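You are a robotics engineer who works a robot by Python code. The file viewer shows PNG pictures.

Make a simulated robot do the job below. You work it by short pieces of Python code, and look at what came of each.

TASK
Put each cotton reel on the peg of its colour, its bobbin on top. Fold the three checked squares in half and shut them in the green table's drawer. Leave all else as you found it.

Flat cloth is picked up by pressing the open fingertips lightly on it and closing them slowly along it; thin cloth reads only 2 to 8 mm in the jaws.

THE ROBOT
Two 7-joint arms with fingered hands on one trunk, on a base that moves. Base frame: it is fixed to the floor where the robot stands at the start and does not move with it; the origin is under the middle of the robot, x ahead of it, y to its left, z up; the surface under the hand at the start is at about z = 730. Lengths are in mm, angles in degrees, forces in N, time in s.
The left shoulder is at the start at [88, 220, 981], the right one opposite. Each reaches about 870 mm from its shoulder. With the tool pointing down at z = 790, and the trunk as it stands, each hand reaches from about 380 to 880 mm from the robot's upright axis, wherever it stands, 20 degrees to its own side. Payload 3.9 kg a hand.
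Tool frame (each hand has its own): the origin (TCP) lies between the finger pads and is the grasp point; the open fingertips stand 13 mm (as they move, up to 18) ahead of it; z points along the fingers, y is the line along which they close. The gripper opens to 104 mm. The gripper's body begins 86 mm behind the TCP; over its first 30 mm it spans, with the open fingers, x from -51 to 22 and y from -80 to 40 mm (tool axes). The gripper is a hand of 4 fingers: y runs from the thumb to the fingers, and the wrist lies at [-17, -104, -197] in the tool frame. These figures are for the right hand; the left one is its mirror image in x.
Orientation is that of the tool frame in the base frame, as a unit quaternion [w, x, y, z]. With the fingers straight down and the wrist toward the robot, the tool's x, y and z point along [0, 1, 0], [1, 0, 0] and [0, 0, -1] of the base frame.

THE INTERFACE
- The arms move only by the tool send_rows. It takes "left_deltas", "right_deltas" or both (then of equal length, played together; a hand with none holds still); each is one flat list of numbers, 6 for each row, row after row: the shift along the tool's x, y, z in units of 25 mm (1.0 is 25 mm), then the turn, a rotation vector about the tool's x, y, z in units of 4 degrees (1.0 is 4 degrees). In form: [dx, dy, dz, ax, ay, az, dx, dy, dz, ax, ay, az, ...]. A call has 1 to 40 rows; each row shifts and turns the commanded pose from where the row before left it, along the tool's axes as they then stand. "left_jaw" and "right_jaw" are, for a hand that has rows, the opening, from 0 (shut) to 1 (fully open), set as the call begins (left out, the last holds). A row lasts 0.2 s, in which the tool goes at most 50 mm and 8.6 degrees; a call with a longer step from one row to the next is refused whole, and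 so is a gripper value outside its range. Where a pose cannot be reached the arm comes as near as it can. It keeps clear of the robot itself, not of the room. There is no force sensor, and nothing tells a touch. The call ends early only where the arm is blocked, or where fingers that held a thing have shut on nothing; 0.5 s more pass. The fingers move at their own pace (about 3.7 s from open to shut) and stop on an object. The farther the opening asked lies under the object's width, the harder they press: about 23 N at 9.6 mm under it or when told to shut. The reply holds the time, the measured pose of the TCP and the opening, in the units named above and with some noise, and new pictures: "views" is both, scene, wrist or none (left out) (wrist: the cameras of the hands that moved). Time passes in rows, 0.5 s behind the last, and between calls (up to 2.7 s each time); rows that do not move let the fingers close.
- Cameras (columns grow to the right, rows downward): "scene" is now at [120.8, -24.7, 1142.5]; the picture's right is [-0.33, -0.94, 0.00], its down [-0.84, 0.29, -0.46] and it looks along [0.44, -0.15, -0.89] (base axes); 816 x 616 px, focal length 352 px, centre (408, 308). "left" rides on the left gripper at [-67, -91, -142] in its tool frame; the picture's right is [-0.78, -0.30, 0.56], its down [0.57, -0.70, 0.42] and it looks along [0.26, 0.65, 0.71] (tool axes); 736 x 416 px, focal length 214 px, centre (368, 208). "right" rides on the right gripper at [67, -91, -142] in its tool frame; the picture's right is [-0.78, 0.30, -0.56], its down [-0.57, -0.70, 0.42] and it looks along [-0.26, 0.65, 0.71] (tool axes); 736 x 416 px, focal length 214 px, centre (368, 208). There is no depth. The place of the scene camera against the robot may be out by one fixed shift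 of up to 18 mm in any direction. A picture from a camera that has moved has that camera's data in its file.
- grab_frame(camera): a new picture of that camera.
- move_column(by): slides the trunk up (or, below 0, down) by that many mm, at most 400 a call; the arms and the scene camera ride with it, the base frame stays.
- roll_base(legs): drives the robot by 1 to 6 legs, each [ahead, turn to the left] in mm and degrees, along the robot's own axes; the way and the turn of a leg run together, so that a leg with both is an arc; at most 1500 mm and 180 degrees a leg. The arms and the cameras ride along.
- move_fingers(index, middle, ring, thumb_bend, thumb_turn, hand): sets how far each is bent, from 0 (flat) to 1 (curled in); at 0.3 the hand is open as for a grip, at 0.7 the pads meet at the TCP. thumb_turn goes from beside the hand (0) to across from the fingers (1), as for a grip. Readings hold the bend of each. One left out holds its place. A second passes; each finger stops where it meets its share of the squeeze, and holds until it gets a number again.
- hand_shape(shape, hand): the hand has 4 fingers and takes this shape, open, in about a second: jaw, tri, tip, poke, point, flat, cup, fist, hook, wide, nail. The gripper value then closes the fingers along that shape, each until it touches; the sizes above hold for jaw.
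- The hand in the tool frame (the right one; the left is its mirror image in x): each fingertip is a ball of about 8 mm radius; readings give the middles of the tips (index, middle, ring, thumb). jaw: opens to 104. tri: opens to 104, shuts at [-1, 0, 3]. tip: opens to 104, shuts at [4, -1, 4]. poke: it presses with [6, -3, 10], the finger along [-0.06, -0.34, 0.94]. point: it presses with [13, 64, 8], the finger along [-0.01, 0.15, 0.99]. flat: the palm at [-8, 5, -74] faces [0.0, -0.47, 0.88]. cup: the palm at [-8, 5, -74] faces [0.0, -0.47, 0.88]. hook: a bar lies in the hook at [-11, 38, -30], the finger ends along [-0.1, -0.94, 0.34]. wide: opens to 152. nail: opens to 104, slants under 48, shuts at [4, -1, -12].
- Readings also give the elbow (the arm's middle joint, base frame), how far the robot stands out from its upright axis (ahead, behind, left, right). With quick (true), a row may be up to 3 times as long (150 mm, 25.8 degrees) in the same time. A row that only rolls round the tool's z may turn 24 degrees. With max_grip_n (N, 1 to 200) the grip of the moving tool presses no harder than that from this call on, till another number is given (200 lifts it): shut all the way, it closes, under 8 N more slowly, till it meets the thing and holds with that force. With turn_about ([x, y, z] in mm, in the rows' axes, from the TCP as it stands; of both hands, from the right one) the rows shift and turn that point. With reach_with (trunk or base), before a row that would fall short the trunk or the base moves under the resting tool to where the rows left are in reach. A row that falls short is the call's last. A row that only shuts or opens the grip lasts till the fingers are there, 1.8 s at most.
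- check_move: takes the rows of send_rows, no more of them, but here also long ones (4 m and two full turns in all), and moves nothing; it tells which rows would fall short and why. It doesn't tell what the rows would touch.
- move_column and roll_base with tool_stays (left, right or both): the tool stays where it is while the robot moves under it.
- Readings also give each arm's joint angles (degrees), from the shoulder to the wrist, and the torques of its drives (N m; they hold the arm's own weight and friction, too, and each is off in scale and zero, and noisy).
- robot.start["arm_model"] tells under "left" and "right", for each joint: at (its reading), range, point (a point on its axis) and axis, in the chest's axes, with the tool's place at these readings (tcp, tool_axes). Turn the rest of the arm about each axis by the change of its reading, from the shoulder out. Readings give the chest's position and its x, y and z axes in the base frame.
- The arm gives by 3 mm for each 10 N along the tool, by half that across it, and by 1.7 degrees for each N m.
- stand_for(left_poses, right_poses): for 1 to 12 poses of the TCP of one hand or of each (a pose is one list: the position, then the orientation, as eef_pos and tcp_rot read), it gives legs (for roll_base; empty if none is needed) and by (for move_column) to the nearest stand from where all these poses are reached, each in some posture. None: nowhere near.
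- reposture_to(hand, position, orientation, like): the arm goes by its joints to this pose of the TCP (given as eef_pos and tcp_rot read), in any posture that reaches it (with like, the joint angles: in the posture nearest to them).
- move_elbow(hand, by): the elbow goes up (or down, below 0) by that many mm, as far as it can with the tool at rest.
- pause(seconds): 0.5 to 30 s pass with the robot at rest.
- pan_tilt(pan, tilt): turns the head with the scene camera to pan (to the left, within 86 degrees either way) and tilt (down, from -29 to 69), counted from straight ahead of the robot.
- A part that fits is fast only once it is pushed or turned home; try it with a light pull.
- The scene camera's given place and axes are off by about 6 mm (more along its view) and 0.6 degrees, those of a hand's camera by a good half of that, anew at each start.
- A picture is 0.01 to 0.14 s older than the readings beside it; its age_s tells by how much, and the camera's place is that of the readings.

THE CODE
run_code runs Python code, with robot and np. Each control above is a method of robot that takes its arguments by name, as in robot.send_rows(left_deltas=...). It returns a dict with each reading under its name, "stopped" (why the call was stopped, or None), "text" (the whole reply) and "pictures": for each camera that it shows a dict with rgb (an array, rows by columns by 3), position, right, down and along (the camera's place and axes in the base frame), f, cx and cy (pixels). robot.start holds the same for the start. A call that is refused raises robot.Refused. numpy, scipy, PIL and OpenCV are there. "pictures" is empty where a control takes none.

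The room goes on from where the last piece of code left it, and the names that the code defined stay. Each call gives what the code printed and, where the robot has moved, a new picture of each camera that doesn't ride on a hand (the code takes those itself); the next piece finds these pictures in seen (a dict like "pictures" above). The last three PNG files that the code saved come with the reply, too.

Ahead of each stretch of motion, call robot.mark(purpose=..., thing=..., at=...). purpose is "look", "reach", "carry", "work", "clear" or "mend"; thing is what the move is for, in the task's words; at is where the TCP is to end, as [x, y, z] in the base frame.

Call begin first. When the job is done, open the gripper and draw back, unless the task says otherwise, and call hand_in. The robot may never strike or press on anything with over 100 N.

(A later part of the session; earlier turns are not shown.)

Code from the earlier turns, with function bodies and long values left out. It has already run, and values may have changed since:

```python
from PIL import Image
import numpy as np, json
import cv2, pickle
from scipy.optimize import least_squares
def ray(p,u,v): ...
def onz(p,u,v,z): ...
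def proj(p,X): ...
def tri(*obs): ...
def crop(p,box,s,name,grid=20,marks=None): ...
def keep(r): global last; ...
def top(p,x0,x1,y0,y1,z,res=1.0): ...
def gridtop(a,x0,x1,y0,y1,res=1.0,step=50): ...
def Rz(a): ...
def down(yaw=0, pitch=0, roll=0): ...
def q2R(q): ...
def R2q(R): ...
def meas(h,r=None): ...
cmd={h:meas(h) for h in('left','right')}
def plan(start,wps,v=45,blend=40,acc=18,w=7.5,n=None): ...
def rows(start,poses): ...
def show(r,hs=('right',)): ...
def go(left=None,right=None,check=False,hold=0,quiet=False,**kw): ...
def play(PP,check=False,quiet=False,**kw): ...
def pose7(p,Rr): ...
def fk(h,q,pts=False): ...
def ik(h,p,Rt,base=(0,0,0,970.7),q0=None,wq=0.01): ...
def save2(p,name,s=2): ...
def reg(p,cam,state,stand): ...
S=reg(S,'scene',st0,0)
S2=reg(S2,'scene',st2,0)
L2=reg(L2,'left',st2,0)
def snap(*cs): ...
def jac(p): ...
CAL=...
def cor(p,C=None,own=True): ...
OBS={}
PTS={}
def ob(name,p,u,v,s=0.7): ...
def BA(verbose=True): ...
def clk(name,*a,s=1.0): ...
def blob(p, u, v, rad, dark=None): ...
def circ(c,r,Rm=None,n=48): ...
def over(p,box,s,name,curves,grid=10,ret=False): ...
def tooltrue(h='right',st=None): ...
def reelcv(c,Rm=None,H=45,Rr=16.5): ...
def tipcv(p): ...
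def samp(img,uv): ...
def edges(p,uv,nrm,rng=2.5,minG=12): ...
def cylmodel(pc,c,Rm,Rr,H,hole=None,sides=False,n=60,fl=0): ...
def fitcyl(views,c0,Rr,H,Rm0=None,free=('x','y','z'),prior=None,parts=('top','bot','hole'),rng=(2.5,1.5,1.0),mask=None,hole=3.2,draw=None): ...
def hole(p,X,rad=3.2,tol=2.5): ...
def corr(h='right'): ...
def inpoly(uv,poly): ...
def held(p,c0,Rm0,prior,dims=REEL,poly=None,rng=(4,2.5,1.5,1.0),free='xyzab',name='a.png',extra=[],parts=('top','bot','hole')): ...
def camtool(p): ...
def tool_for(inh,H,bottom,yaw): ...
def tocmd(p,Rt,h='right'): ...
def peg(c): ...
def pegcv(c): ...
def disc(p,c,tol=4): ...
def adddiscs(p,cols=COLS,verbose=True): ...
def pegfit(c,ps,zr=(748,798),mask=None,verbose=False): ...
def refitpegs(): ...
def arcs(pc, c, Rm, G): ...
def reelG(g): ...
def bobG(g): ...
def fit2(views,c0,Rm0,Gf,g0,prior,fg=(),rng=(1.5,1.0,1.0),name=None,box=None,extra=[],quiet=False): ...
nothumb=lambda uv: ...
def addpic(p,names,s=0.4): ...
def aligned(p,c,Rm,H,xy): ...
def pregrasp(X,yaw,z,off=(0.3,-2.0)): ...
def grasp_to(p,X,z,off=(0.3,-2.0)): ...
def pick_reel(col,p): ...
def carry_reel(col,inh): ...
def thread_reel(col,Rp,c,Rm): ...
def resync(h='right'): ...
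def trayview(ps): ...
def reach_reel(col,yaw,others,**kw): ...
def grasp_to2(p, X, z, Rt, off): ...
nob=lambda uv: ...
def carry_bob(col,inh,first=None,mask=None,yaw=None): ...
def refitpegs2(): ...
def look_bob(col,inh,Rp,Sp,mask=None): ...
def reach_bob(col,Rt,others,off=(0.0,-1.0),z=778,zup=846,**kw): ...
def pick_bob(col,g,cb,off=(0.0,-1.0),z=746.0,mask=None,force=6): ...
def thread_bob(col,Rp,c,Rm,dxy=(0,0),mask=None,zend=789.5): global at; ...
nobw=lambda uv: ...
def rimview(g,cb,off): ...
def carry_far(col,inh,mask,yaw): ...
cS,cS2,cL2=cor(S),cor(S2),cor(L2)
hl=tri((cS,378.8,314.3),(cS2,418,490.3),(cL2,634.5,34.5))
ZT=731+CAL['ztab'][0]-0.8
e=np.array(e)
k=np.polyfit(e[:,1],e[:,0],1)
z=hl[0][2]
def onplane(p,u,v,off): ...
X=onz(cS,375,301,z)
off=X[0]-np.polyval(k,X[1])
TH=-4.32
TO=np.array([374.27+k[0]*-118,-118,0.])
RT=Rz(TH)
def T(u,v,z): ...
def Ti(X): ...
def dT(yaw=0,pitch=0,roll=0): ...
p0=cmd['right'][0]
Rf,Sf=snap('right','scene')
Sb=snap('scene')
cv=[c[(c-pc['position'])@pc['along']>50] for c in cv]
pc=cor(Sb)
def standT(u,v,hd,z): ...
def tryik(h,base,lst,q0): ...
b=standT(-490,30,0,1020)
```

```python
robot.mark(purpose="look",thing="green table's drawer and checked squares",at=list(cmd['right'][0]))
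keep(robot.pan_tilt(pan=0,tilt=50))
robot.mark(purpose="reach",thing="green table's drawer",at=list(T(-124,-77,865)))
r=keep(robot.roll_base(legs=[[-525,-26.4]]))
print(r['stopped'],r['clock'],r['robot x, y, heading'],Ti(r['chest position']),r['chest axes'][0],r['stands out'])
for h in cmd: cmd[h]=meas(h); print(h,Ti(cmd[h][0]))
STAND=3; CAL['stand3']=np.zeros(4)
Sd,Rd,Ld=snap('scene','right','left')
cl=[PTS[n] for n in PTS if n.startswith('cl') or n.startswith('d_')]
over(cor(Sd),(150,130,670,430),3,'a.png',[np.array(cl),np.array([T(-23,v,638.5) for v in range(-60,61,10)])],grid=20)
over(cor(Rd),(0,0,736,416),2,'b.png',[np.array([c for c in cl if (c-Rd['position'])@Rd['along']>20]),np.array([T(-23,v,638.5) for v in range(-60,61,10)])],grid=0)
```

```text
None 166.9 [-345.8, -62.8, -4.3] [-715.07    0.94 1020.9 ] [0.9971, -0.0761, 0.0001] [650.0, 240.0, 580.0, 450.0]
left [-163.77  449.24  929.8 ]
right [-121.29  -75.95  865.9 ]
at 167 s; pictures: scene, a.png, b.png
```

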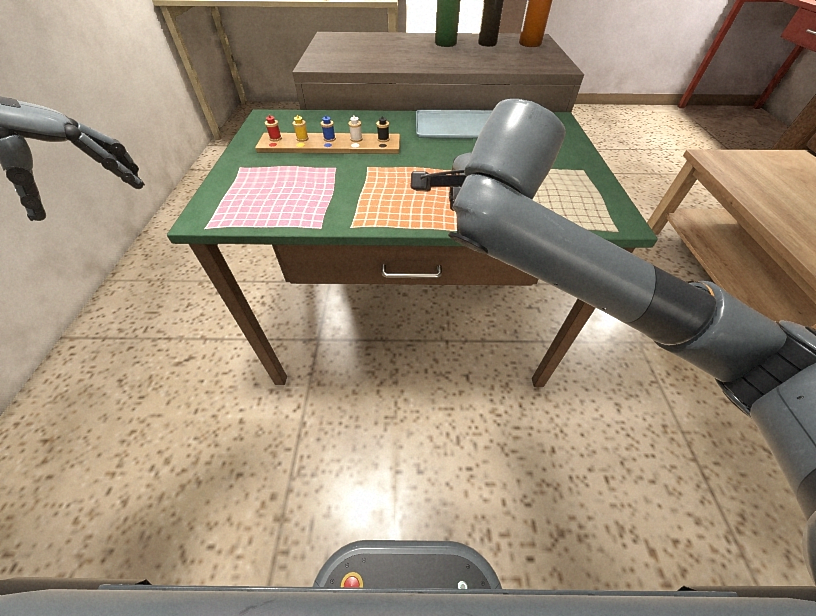

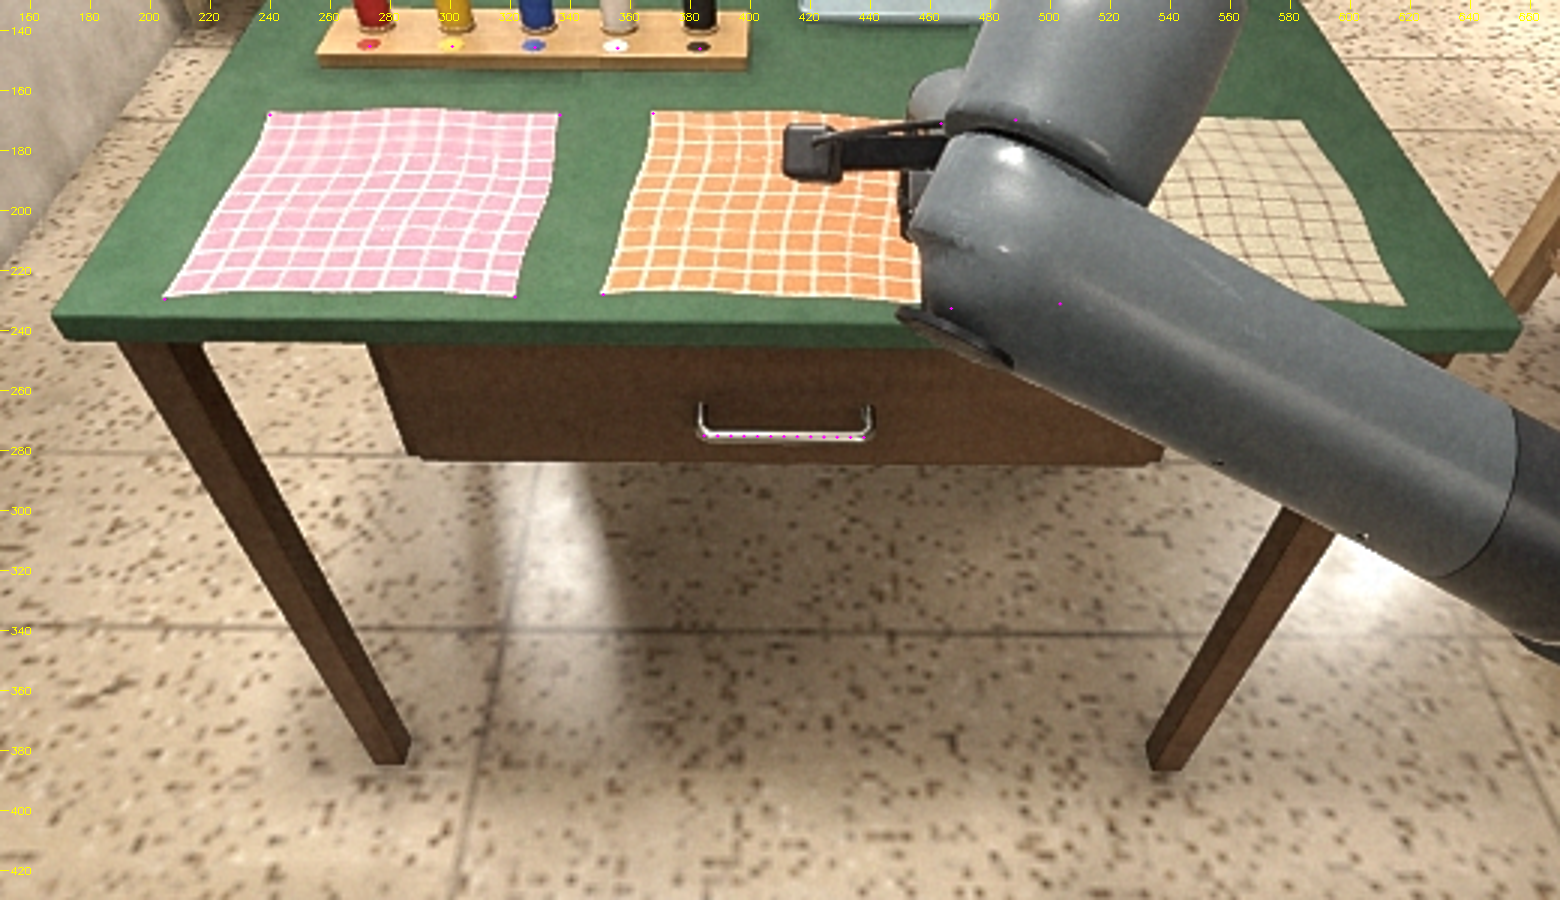

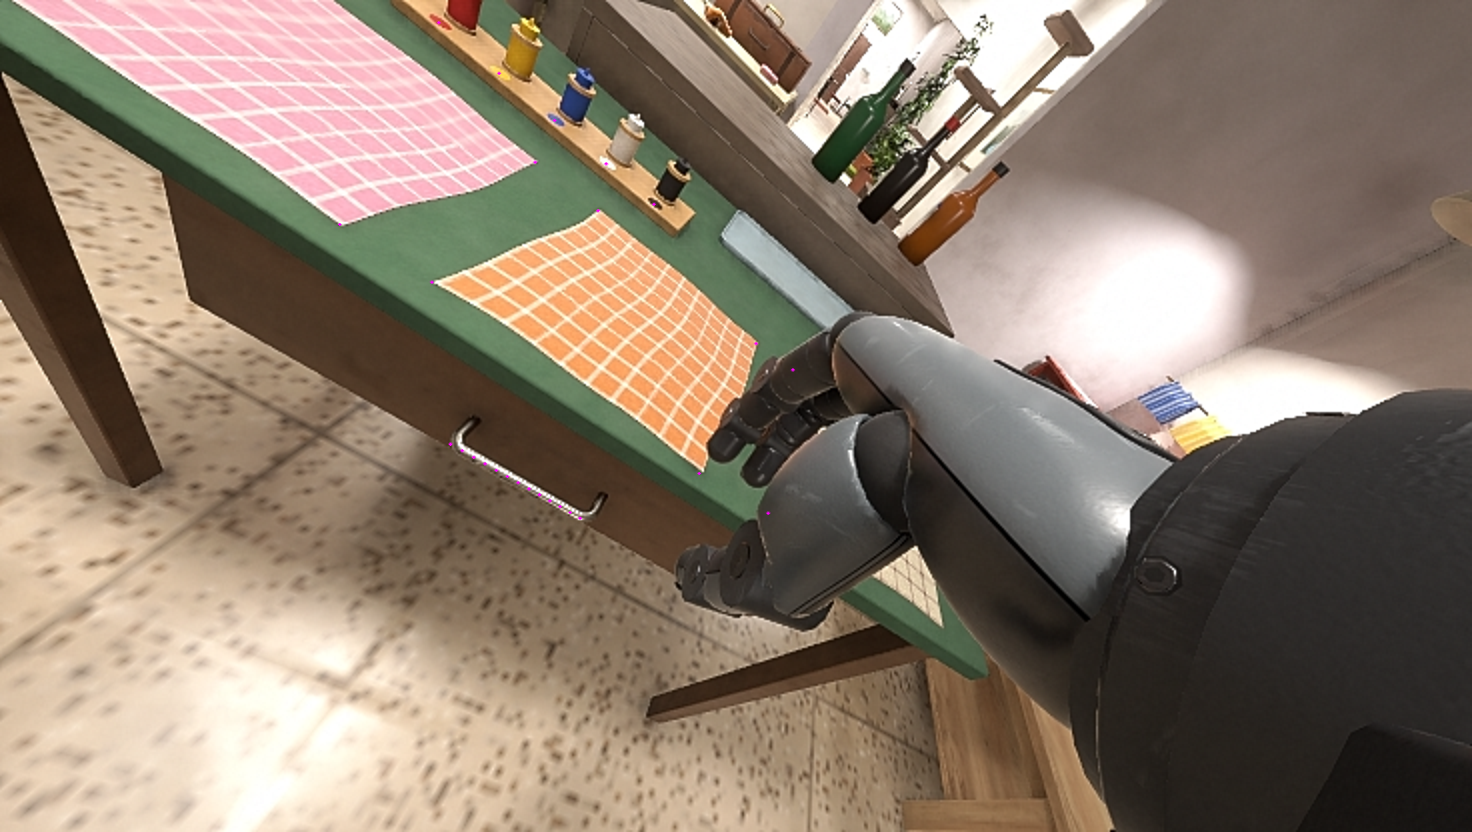

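```python
clk('cl_o_fl',(Rd,300.5,105),(Sd,367.5,167.3)); clk('cl_o_nl',(Rd,217.5,141),(Sd,350,227.6)); clk('cl_o_fr',(Rd,378.3,171)); clk('cl_p_nr',(Rd,171.5,112.3),(Sd,322,228.6)); clk('cl_p_fr',(Rd,268,80.3),(Sd,336,168)); clk('cl_p_nl',(Sd,204.5,229)); clk('cl_p_fl',(Sd,240,168))
clk('cl_b_nr',(Sd,618.5,231.5),(S,686,196),(S2,766,413),(Rd,471,313.5)); clk('cl_b_fr',(Sd,584,170),(Rd,468,0)) ; OBS.pop('cl_b_fr')
clk('h_l',(S,375,301),(S2,415,471),(Sd,384.7,265.3),(Rd,237.3,210.3)); clk('h_r',(S,451.3,284),(Sd,438.7,266),(Rd,301,248))
adddiscs(Rd); BA()
for n in('h_l','h_r','cl_b_nr'): print(n,Ti(PTS[n]))
crop(Rd,(215,195,315,270),10,'a.png',grid=10)
```

```text
{'scene': array([-1.06,  4.57, -2.2 , -0.47,  0.02, -0.48,  0.08,  0.  ]), 'left': array([ 2.06, -3.03, -4.2 , -0.31,  0.15,  0.07, -0.05,  0.  ]), 'right': array([ 1.88, -0.39,  4.47, -0.09,  0.2 , -0.04, -0.01,  0.  ]), 'sshift': array([-8.15,  4.75, -4.69]), 'jleft': array([ 0.09, -0.14, -0.  ,  0.31, -0.03,  0.11,  0.04]), 'jright': array([-0.01,  0.06,  0.54,  0.21,  0.03, -0.16, -0.01]), 'stand0': array([-0.35, -0.11, -0.16, -0.01]), 'ztab': array([-1.92]), 'stand2': array([ 0.01, -0.  ,  0.09,  0.  ]), 'stand3': array([-0.91,  0.75, -0.22, -0.02])}
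{0: (23, 0.18), 1: (17, 0.2), 2: (17, 0.15), 3: (25, 0.27), 4: (8, 0.35), 5: (15, 0.2), 6: (27, 0.2), 7: (21, 0.32), 9: (7, 0.05), 10: (3, 0.07), 11: (2, 0.08), 13: (6, 0.03), 14: (4, 0.07), 15: (4, 0.09), 16: (3, 0.02), 19: (7, 0.05), 22: (4, 0.04), 25: (5, 0.05), 27: (3, 0.05), 30: (5, 0.04), 32: (2, 0.06), 36: (3, 0.08), 38: (4, 0.05), 41: (2, 0.05), 45: (4, 0.03), 48: (1, 0.12), 50: (4, 0.02), 53: (1, 0.05), 56: (4, 0.02), 59: (4, 0.06), 60: (4, 0.15), 61: (1, 0.03), 63: (3, 0.05), 66: (1, 0.01), 68: (2, 0.04), 75: (9, 0.37), 76: (8, 0.55)}
h_l [ 11.28  62.86 631.83]
h_r [  7.93 -65.57 636.72]
cl_b_nr [  21.4  -442.82  729.13]
at 167 s; pictures: a.png
```

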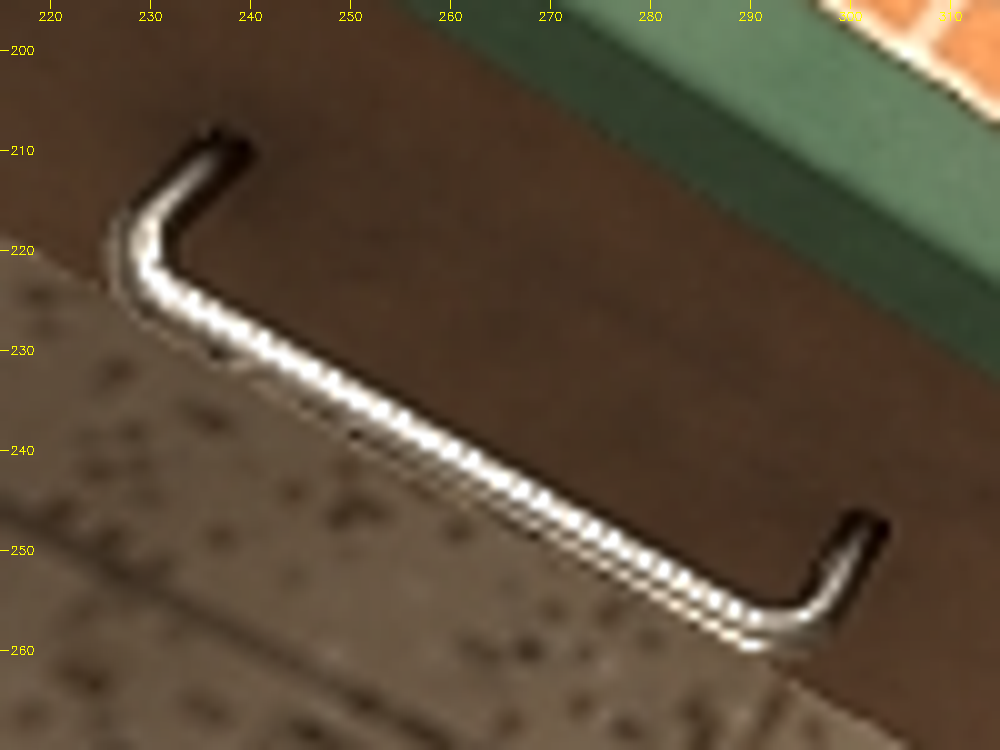

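```python
def line_res(pc,u,v,A,B):
    a,b=proj(pc,A),proj(pc,B); d=(b-a)/np.linalg.norm(b-a); return float((np.array([u,v])-a)@[-d[1],d[0]])
HB=[(S,386,316.2),(S,420,308.5),(S,449,301.8),(S2,425,492.6),(S2,470,489.8),(L2,636.5,15),(L2,635,25),(Rd,240,229.2),(Rd,280,252.8),(Sd,395,275.2),(Sd,430,275.6)]
def fitbar():
    s=least_squares(lambda x:[line_res(cor(p),u,v,T(x[0],-50,x[1]),T(x[0],50,x[1])) for p,u,v in HB],[-23,638]); print(s.x,s.fun); return s.x
bar=fitbar()
for pitch,yaw in[(58,0),(58,12)]:
    Rt=dT(yaw,pitch); G=T(bar[0],-12,bar[1])+Rt.apply([0,0,5]); pre=G-Rt.apply([0,0,50])
    wp=[(T(-115,-35,735),dT(yaw,42)),(pre,Rt,25),(G,Rt,12),(G+RT.apply([-270,0,0]),Rt,30)]
    r=go(right=wp,v=45,blend=[50,0,0],check=True)
```

```text
[-20.43 632.8 ] [-0.02 -0.11 -0.06 -0.46 -0.35  0.21  0.15  0.45 -0.16  0.41  0.3 ]
24 rows: every row is in reach
right fingertips at the last pose, as now bent (base frame): [[97.0, -102.0, 650.0], [95.0, -122.0, 650.0], [27.0, -136.0, 652.0], [66.0, -109.0, 604.0]]
24 rows: every row is in reach
right fingertips at the last pose, as now bent (base frame): [[96.0, -97.0, 651.0], [98.0, -117.0, 650.0], [34.0, -145.0, 653.0], [67.0, -110.0, 604.0]]
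at 167 s; pictures: scene
```

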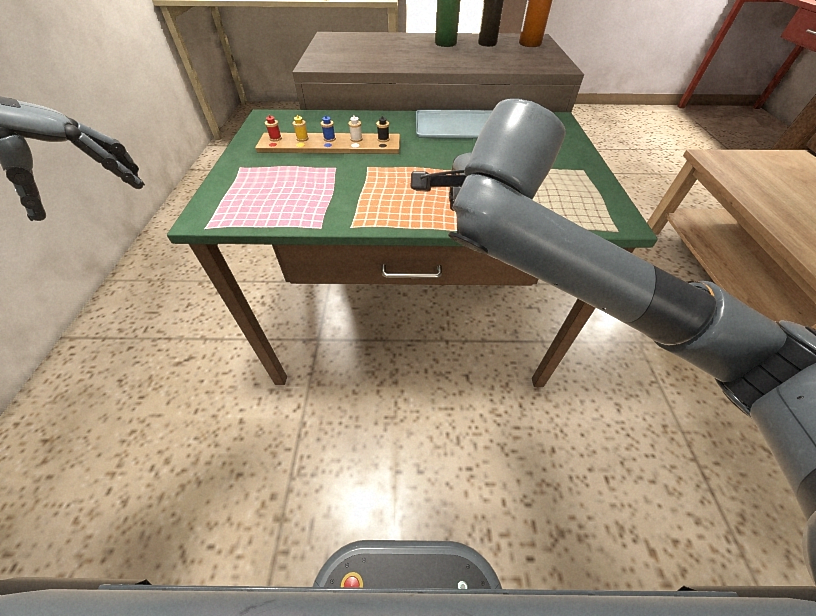

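```python
Rt=dT(0,58); G=T(bar[0],-12,bar[1]+1)+Rt.apply([0,0,5]); pre=G-Rt.apply([0,0,45])
P,Q=tocmd(pre,Rt); print(P-pre)
robot.mark(purpose="reach",thing="handle of the green table's drawer",at=list(P))
r=go(right=[(T(-115,-35,735),dT(0,42)),(P,Q,25)],v=45,blend=[50],right_jaw=0.29)
Rh,Sh=snap('right','scene'); print(Ti(tooltrue()[0]),r['right_fingertips'])
barcv=lambda b:[np.array([T(b[0],v,b[1]) for v in range(-60,61,5)]),np.array([T(u,v,b[1]) for u in (b[0]+10,b[0]+20,10) for v in(63,-65)])]
over(cor(Rh),(200,120,480,340),5,'a.png',barcv(bar)+tipcv(Rh))
```

```text
[-1.66  0.45 -3.87]
right t 169.3 p [ 308.8 -125.7  650.3] err [ 0.2  -0.28 -0.83] rot [-0.03  0.14 -0.22] gap 30.9 elbow [-106.9, -372.0, 808.2] q [37.0, 23.0, -75.7, 65.0, -64.7, -63.5, 126.9]
[-53.58 -13.64 654.33] [[9.0, 23.1, 3.4], [-10.5, 22.0, 3.2], [-29.9, -7.5, -53.8], [0.9, -23.8, 2.9]]
at 169 s; pictures: scene, a.png
```

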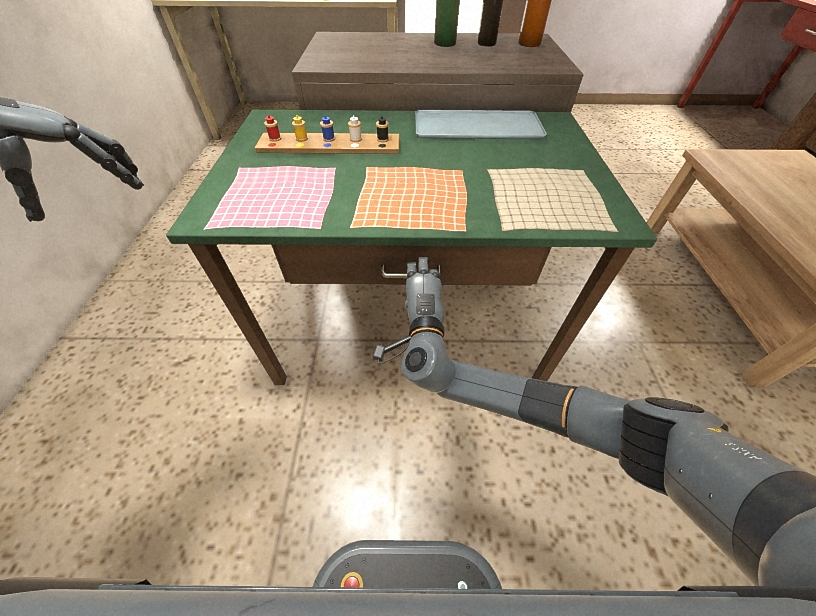

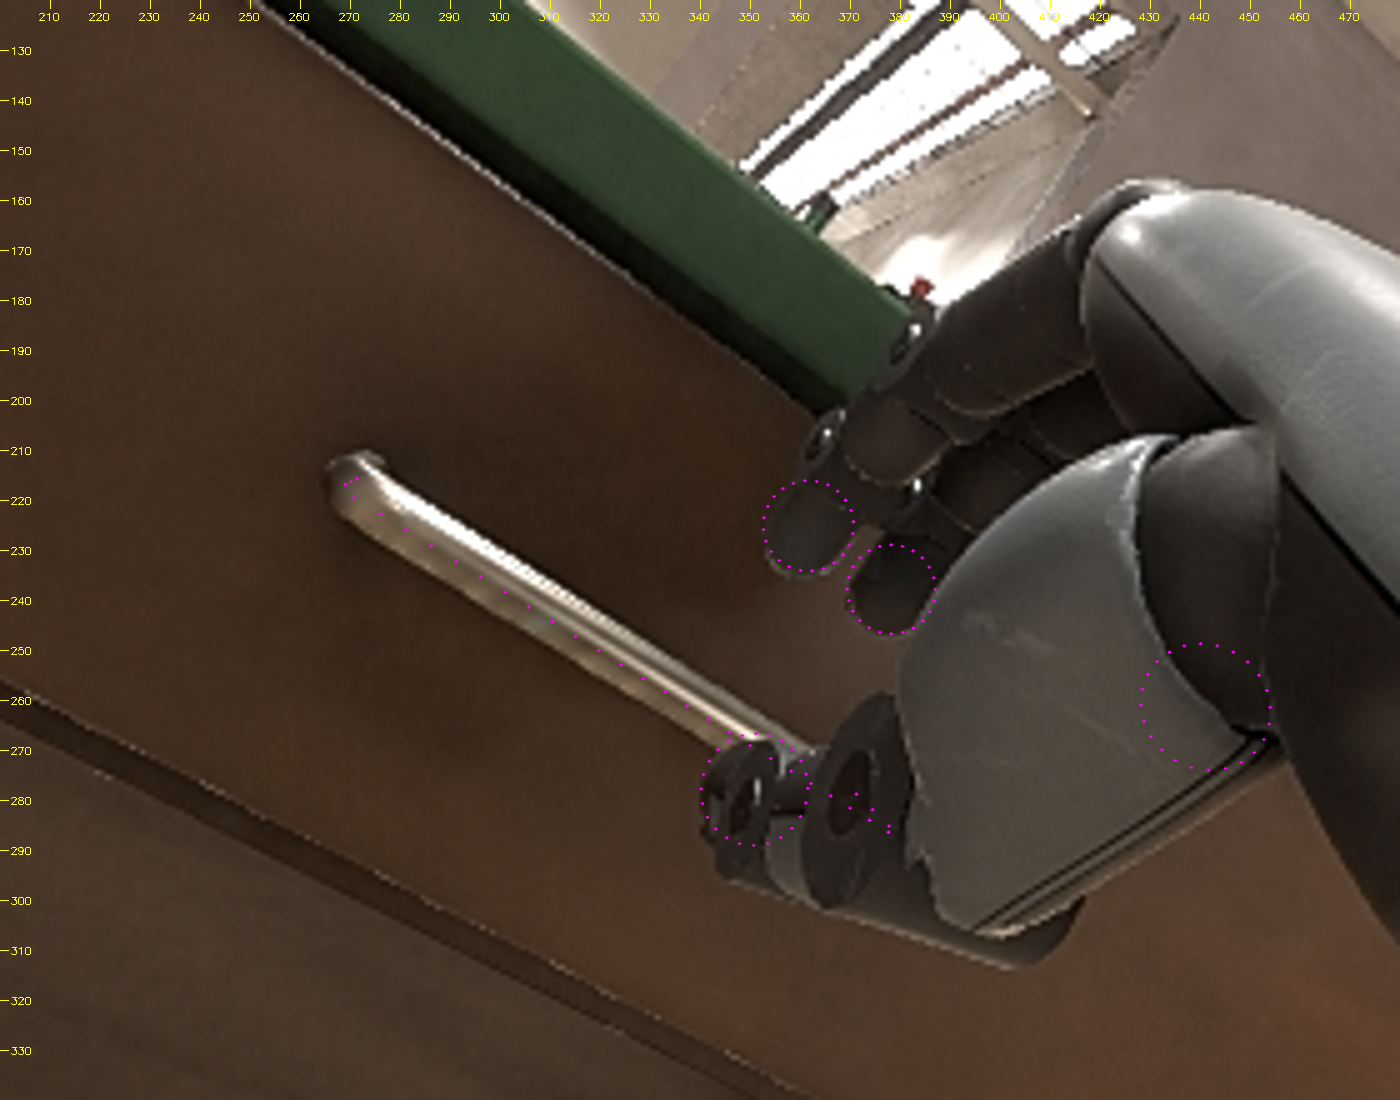

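```python
HB+=[(Rh,290,228.3),(Rh,330,253.3),(Rh,310,240.8)]
bar=fitbar()
G=T(bar[0],-12,bar[1])+Rt.apply([0,0,4.5]); tp,tR=tooltrue(); P=cmd['right'][0]+(G-tp)
robot.mark(purpose="reach",thing="handle of the green table's drawer",at=list(P))
r=go(right=[(P,None)],v=16)
r=go(right=[(P,None)],right_jaw=0.0,max_grip_n=22); print(r['right_fingertips'],r['right_joint torques'])
Rh2=snap('right'); over(cor(Rh2),(280,160,440,320),6,'a.png',barcv(bar)+tipcv(Rh2))
```

```text
[-21.06 635.02] [-0.28 -0.36 -0.3  -0.64 -0.53  0.95  0.91  0.08 -0.51 -0.09 -0.19  0.21  0.37  0.29]
right t 170.5 p [ 344.6 -126.6  628.7] err [-0.36 -0.08 -0.74] rot [ 0.    0.24 -0.11] gap 30.9 elbow [-89.8, -338.9, 811.9] q [40.9, 16.7, -76.7, 49.9, -66.2, -59.6, 135.0]
right t 172.8 p [ 346.2 -126.6  626.9] err [ 1.24 -0.08 -2.54] rot [-0.03  0.29 -0.04] gap 4.2 elbow [-89.9, -337.8, 812.1] q [41.0, 16.6, -76.8, 49.4, -66.2, -59.4, 135.3]
[[7.1, 7.9, 2.8], [-10.6, 8.7, 3.1], [-29.6, -7.3, -59.8], [0.6, -5.7, 1.7]] [20.21, 0.91, 4.29, 7.14, -0.79, -1.56, 0.06]
at 173 s; pictures: scene, a.png
```

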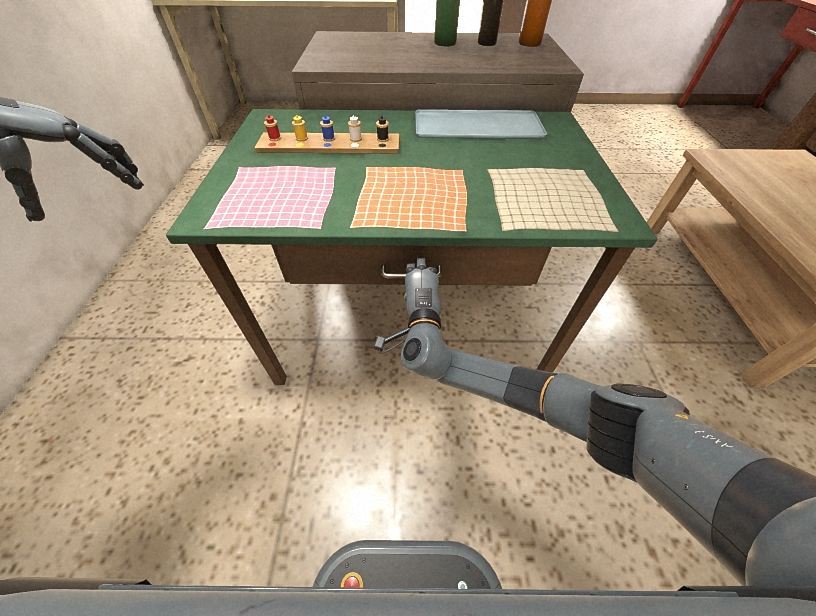

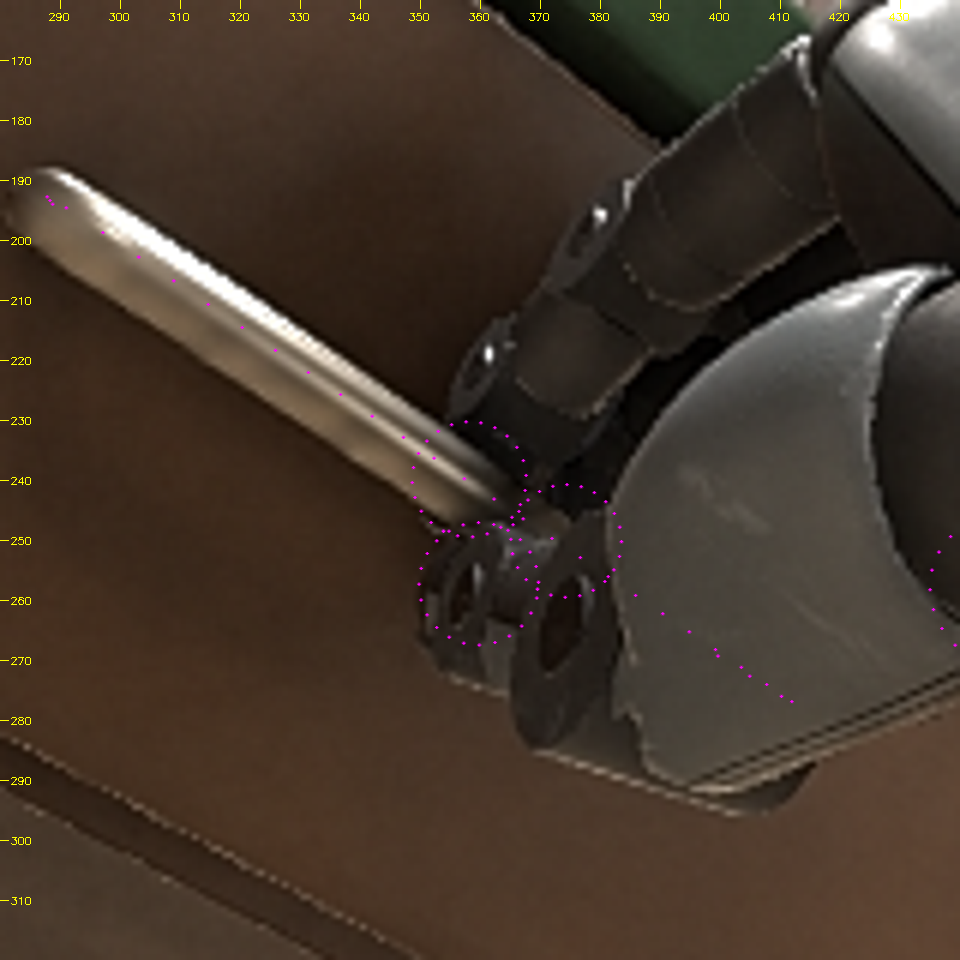

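```python
H0=cmd['right'][0]+np.array([0.8,0,-1.2]); HQ=cmd['right'][1]
robot.mark(purpose="work",thing="green table's drawer",at=list(H0+RT.apply([-270,0,0])))
r=go(right=[(H0+RT.apply([-25,0,0]),HQ,12),(H0+RT.apply([-200,0,0]),HQ,24)],blend=0,acc=8); print(r['right_fingertips'],r['right_joint torques'])
Se=snap('scene'); crop(Se,(200,190,620,420),4,'a.png',grid=20)
```

```text
right t 175.5 p [ 147.5 -111.6  626.5] err [ 1.17 -0.14 -1.74] rot [0.02 0.06 0.18] gap 2.9 elbow [-182.0, -410.0, 778.9] q [22.6, 29.6, -82.8, 85.8, -72.9, -78.9, 120.3]
[[7.1, 7.9, 2.8], [-10.8, 8.0, 3.2], [-29.8, -4.2, -63.8], [-0.2, -7.1, 2.2]] [11.1, -0.33, 3.17, 10.28, -1.56, -1.13, 0.03]
at 176 s; pictures: scene, a.png
```

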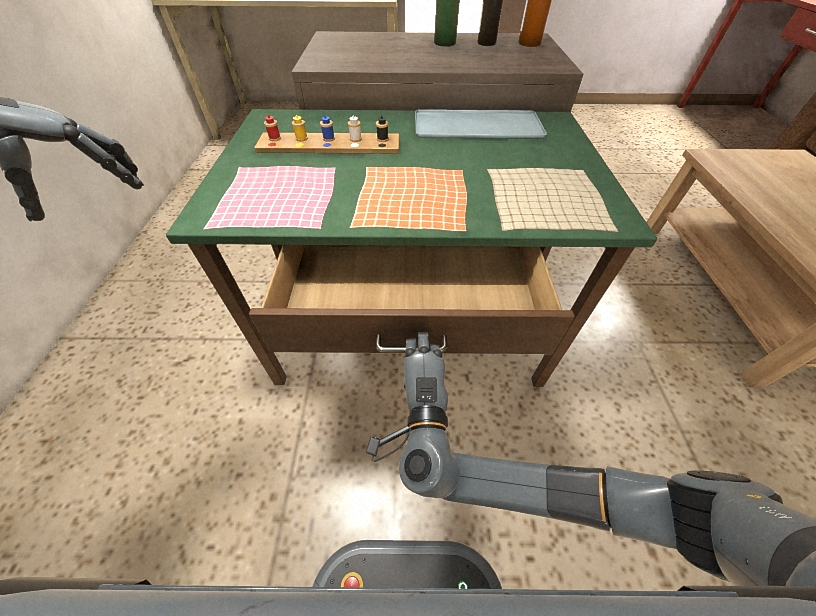

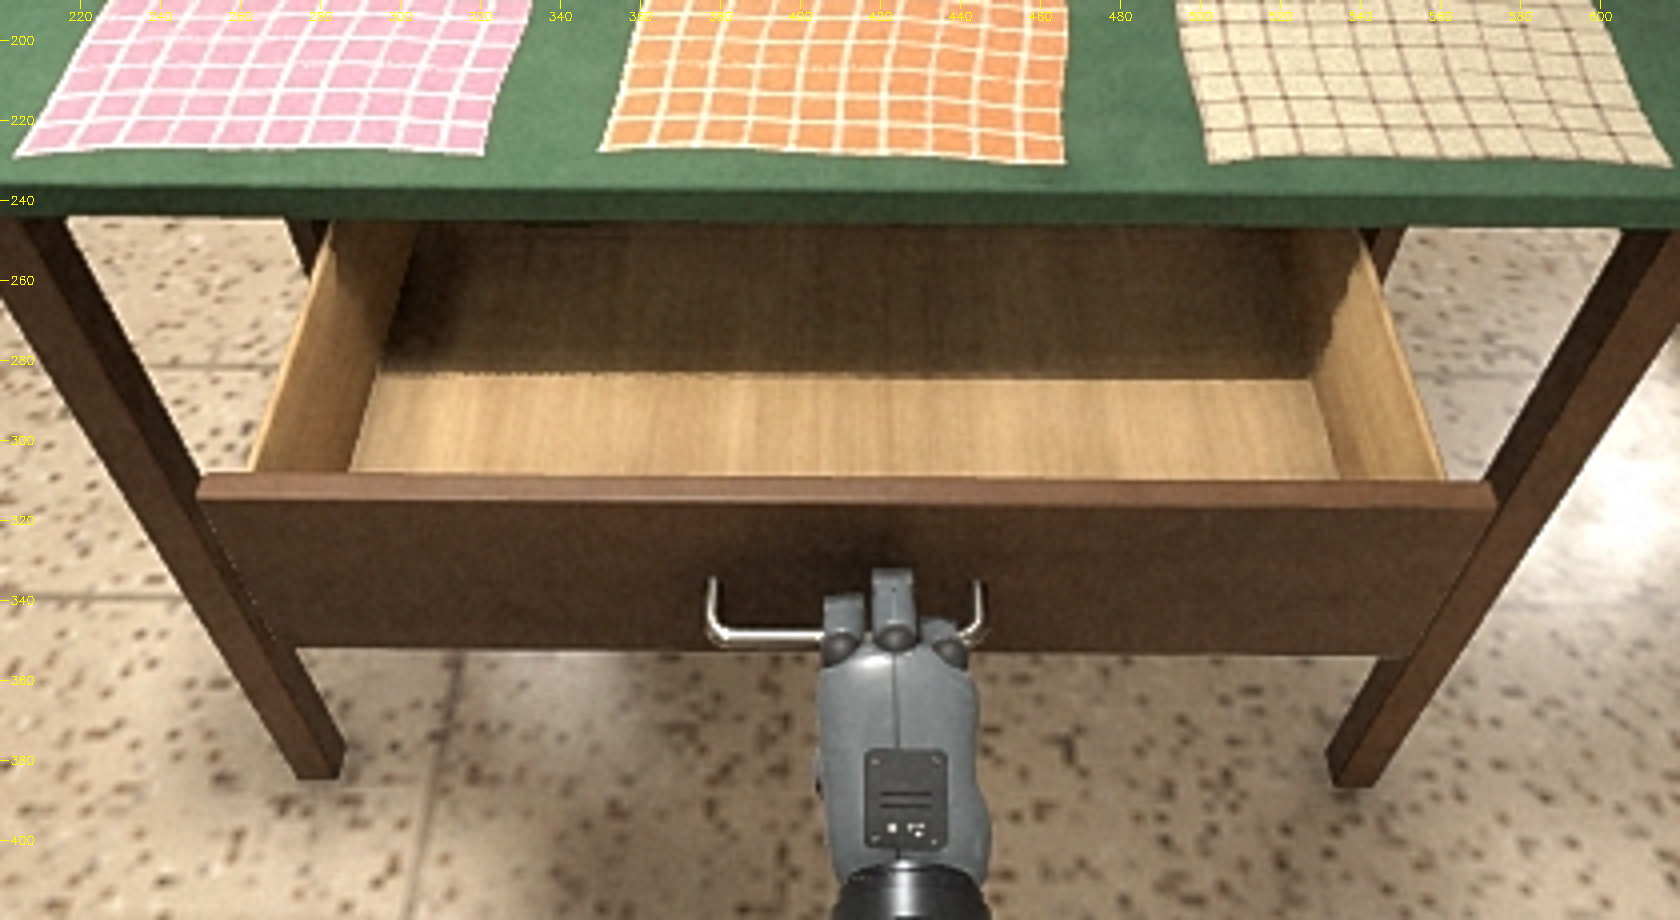

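```python
OPEN=200
for d in (240,275):
    r=go(right=[(H0+RT.apply([-d,0,0]),HQ)],v=12,acc=8,max_grip_n=14)
    e=RT.inv().apply(meas('right')[0]-cmd['right'][0]); print(e,r['right_joint torques']); OPEN=d-e[0]+1.2
    if e[0]>4 or r['stopped']: break
Se=snap('scene'); crop(Se,(200,210,620,440),4,'a.png',grid=20); print(OPEN)
```

```text
right t 176.8 p [ 107.9 -108.7  626.8] err [ 1.46 -0.26 -1.44] rot [-0.05 -0.    0.14] gap 3.0 elbow [-201.1, -415.0, 774.2] q [19.0, 30.7, -84.5, 89.8, -75.8, -82.1, 118.6]
[ 1.47 -0.15 -1.44] [8.94, 0.02, 2.68, 11.27, -1.63, -1.06, 0.01]
right t 177.9 p [  73.9 -106.1  627.1] err [ 2.36 -0.29 -1.14] rot [ 0.13 -0.05  0.15] gap 4.2 elbow [-214.1, -419.0, 772.0] q [16.9, 31.4, -87.2, 92.4, -77.8, -85.6, 117.7]
[ 2.37 -0.11 -1.14] [7.71, -1.55, 1.86, 11.15, -1.93, -1.16, 0.11]
273.8279146015147
at 178 s; pictures: scene, a.png
```

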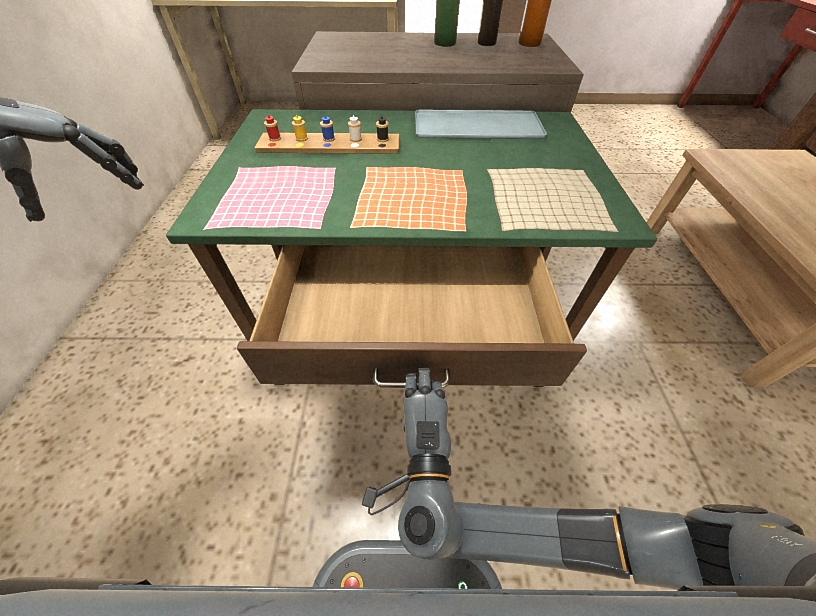

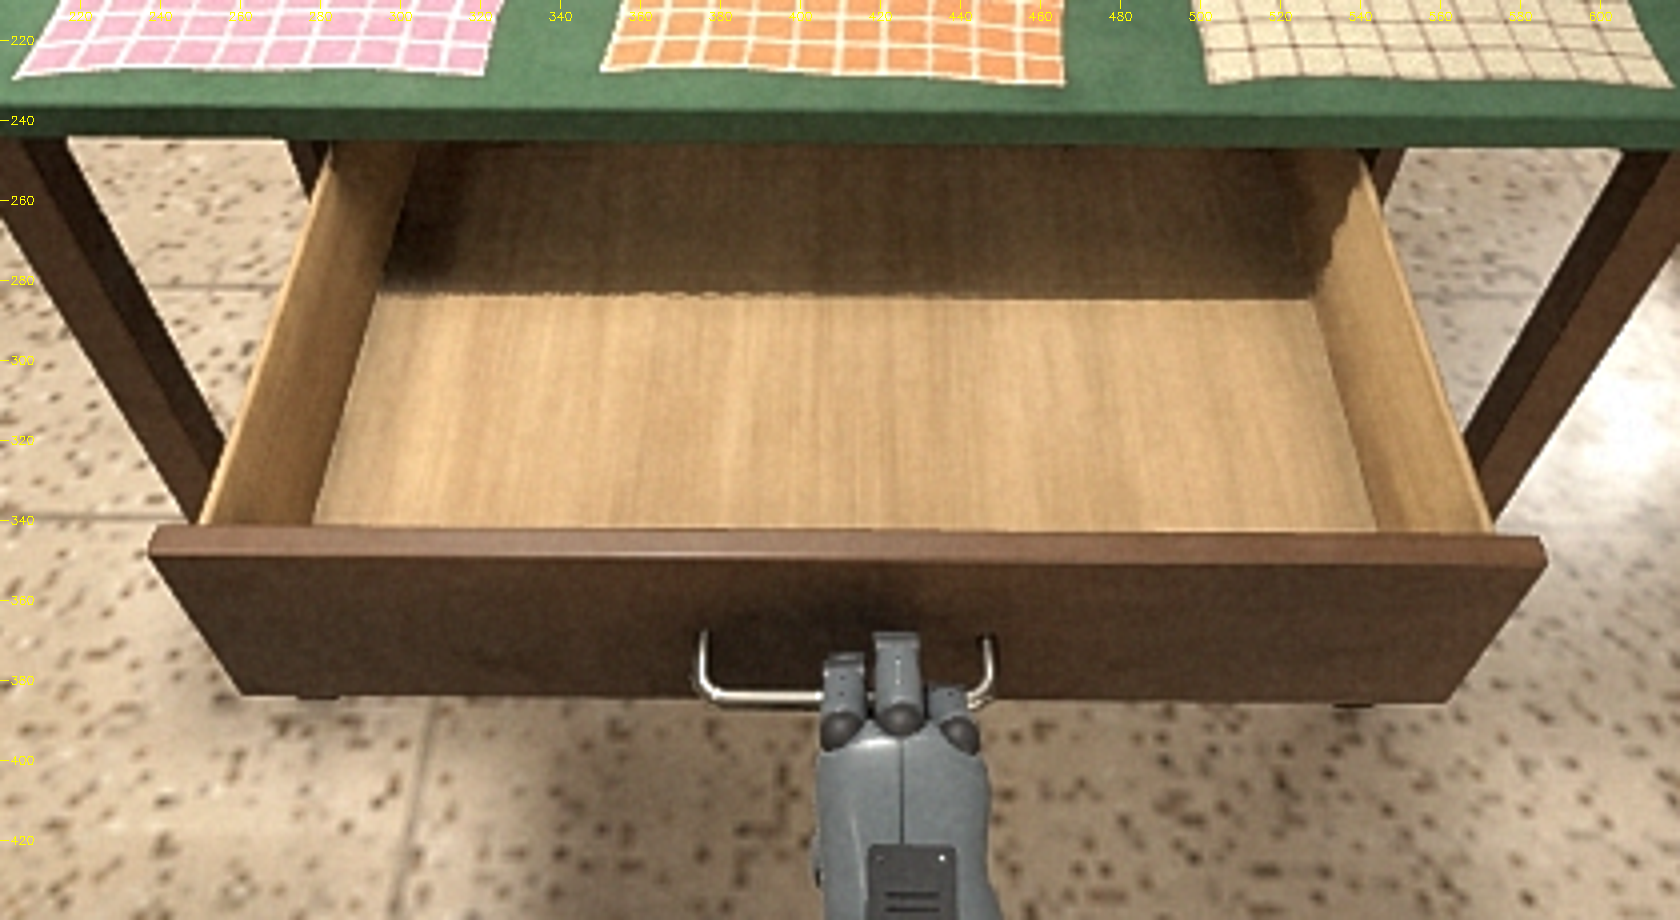

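```python
pc=cor(Se)
def onu(pc,a,b,u):
    o,d=ray(pc,a,b); o=Ti(o); d=RT.inv().apply(d); return o+d*(u-o[0])/d[0]
def onv(pc,a,b,v):
    o,d=ray(pc,a,b); o=Ti(o); d=RT.inv().apply(d); return o+d*(v-o[1])/d[1]
print('bar',onz(pc,390,384,635),Ti(onz(pc,390,384,635)))
UF=10-273
for n,(a,b) in {'tl':(237,348.7),'tr':(586.7,351),'bl':(260.5,383.5),'br':(562,385)}.items(): print(n,onu(pc,a,b,UF))
zt=onu(pc,237,348.7,UF)[2]
print('inner top',Ti(onz(pc,400,342.3,zt)))
for z in (zt-5,zt-12,zt-20): print(z,'wall top inner',Ti(onz(pc,252.5,341,z)),Ti(onz(pc,571,343.5,z)))
for z in (585,592,600): print(z,'floor',Ti(onz(pc,278,341,z)),Ti(onz(pc,294,284,z)),Ti(onz(pc,544.5,343,z)),Ti(onz(pc,528,285,z)))
def topT(p,u0,u1,v0,v1,z,res=1.0,step=50):
    pc=cor(p); U,V=np.meshgrid(np.arange(u1,u0,-res),np.arange(v1,v0,-res),indexing='ij')
    P=TO+RT.apply(np.stack([U,V,np.full_like(U,z,dtype=float)],-1).reshape(-1,3)); uv=proj(pc,P)-0.5
    uv[(P-pc['position'])@pc['along']<10]=-99; uv=uv.reshape(*U.shape,2).astype(np.float32)
    a=cv2.remap(p['rgb'],uv[...,0],uv[...,1],cv2.INTER_CUBIC)
    return gridtop(a,u0,u1,v0,v1,res,step) if step else a
Image.fromarray(np.vstack([topT(S2,-10,300,-480,480,729.3,0.6),topT(Sh,-10,300,-480,480,729.3,0.6)])).save('a.png')
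```

```text
bar [ 76.86 -58.53 635.  ] [-292.16   37.57  635.  ]
tl [-263.    294.12  701.37]
tr [-263.   -295.06  702.1 ]
bl [-263.    294.14  576.63]
br [-263.   -295.58  579.32]
inner top [-247.68   19.86  701.37]
696.3696486654906 wall top inner [-243.86  275.16  696.37] [-244.23 -276.1   696.37]
689.3696486654906 wall top inner [-239.15  278.84  689.37] [-239.53 -280.    689.37]
681.3696486654906 wall top inner [-233.77  283.05  681.37] [-234.16 -284.46  681.37]
585 floor [-168.51  280.16  585.  ] [ -3.54 281.11 585.  ] [-168.66 -282.41  585.  ] [  -1.04 -283.02  585.  ]
592 floor [-173.22  277.08  592.  ] [-10.12 278.02 592.  ] [-173.37 -279.13  592.  ] [  -7.64 -279.74  592.  ]
600 floor [-178.61  273.56  600.  ] [-17.63 274.49 600.  ] [-178.75 -275.39  600.  ] [ -15.18 -275.99  600.  ]
at 178 s; pictures: a.png
```

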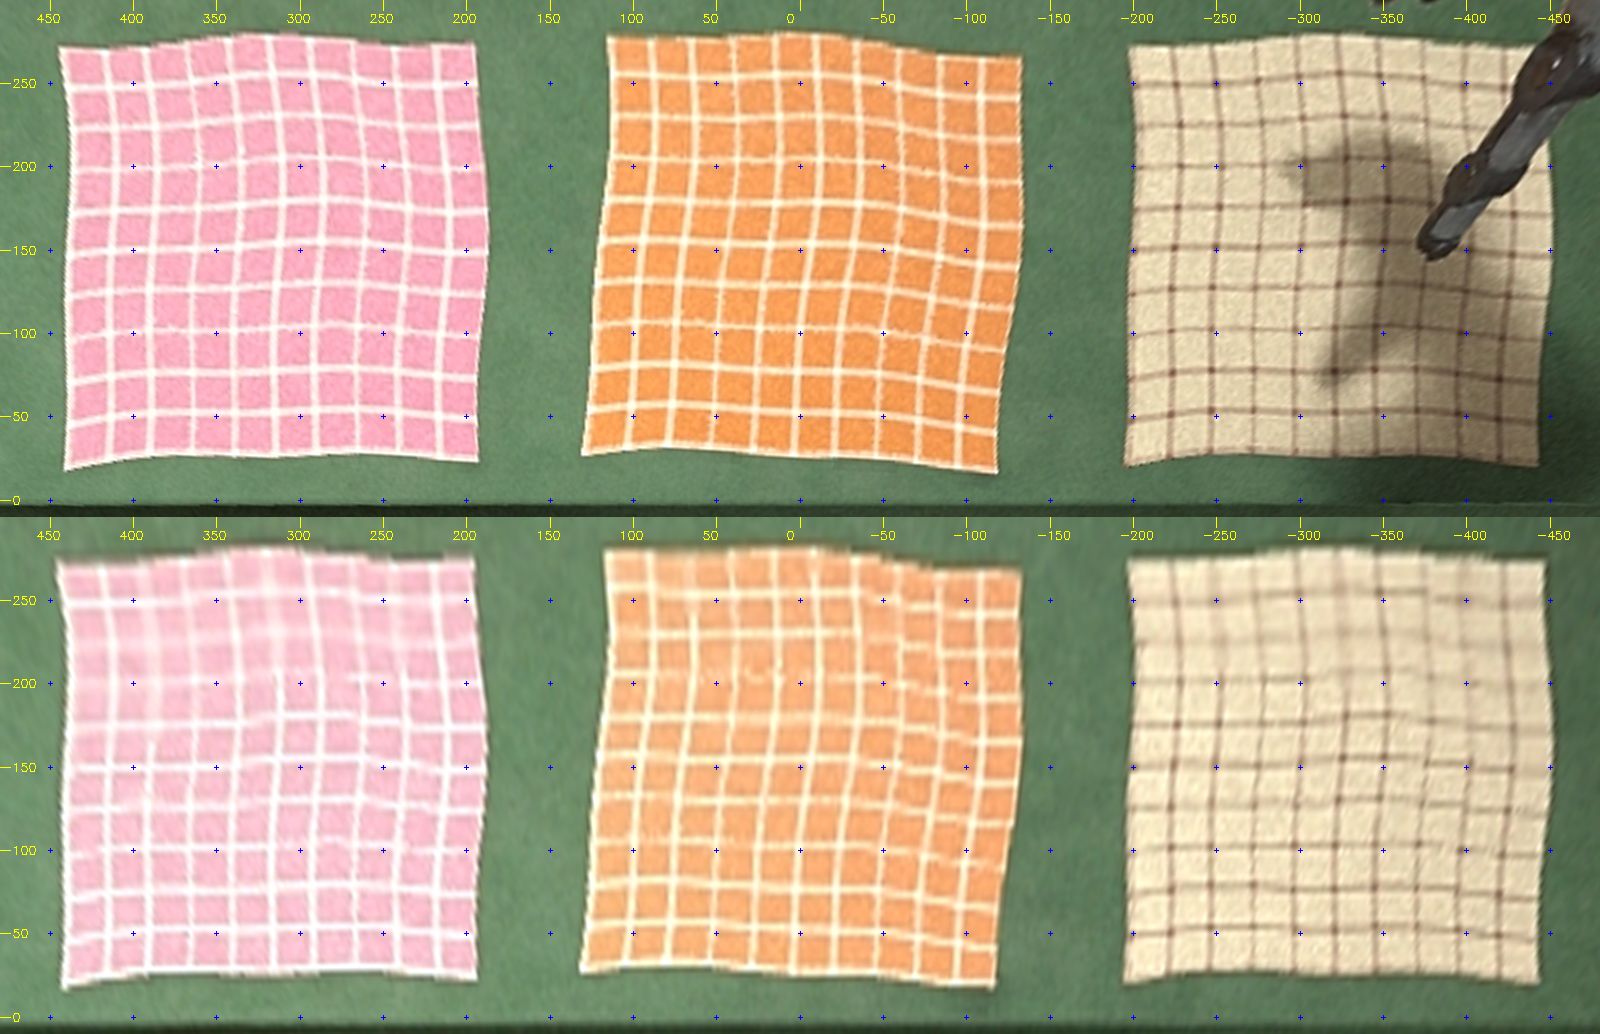

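```python
ZF=590.; 
MID={'orange':((156,94),(141.5,-105)),'pink':((149,413),(149,215)),'beige':((151,-225),(147,-424))}
ADV=170
Rt=cmd['right'][1]; p0=meas('right')[0]
(lu,lv),(ru,rv)=MID['orange']; yaw=-np.degrees(np.arctan2(lu-ru,lv-rv)); print(yaw)
wr=[(p0-Rt.apply([0,0,28]),Rt,14),(T(-300,-40,760),dT(0,38)),(T(-170,-90,840),dT(0,12)),(T(ru-ADV,rv,805),dT(yaw),30)]
wl=[(T(-110,230,880),dT(-15)),(T(lu-ADV,lv,805),dT(yaw),30)]
r=go(right=wr,left=wl,v=42,blend=50,check=True)
```

```text
-4.1674532242531495
15 rows: every row is in reach
left fingertips at the last pose, as now bent (base frame): [[415.0, -44.0, 802.0], [420.0, -22.0, 801.0], [423.0, 2.0, 805.0], [299.0, -15.0, 804.0]]
right fingertips at the last pose, as now bent (base frame): [[338.0, -215.0, 802.0], [336.0, -233.0, 802.0], [321.0, -250.0, 869.0], [322.0, -220.0, 803.0]]
at 178 s; pictures: scene
```

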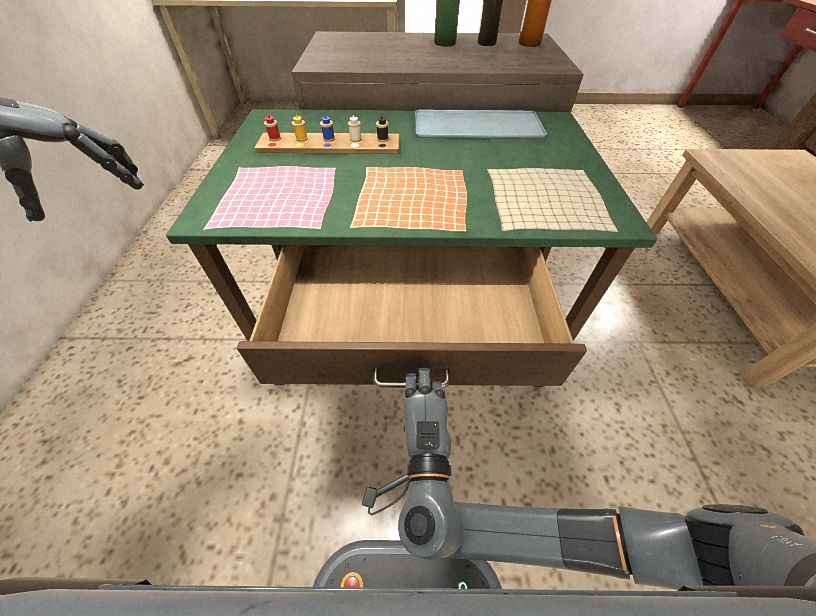

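```python
robot.mark(purpose="clear",thing="handle of the green table's drawer",at=list(p0))
go(right=[cmd['right']],right_jaw=0.3,quiet=True)
robot.mark(purpose="reach",thing="orange checked square",at=list(T(ru,rv,805)))
keep(robot.hand_shape(shape='tri',hand='left'))
r=go(right=wr,left=wl,v=42,blend=50,left_jaw=0.53,right_jaw=0.53)
Sx,Lx,Rx=snap('scene','left','right'); save2(Lx,'a.png')
for h in cmd: print(h,Ti(meas(h)[0]))
```

```text
left t 183.7 p [359.2 -23.5 805.6] err [ 0.71 -0.29  0.6 ] rot [ 0.15 -0.17  0.05] gap 55.5 elbow [10.9, 247.0, 929.9] q [58.2, 38.2, -50.4, 88.9, 39.6, -75.0, 51.1]
right t 183.7 p [ 329.8 -220.4  805.7] err [0.76 0.15 0.7 ] rot [-0.07  0.09  0.3 ] gap 54.1 elbow [-51.9, -404.0, 888.0] q [50.8, 31.1, -40.1, 90.8, 27.8, -85.0, 52.2]
left [-13.27  93.77 805.6 ]
right [ -27.75 -104.79  805.7 ]
at 184 s; pictures: scene, a.png
```

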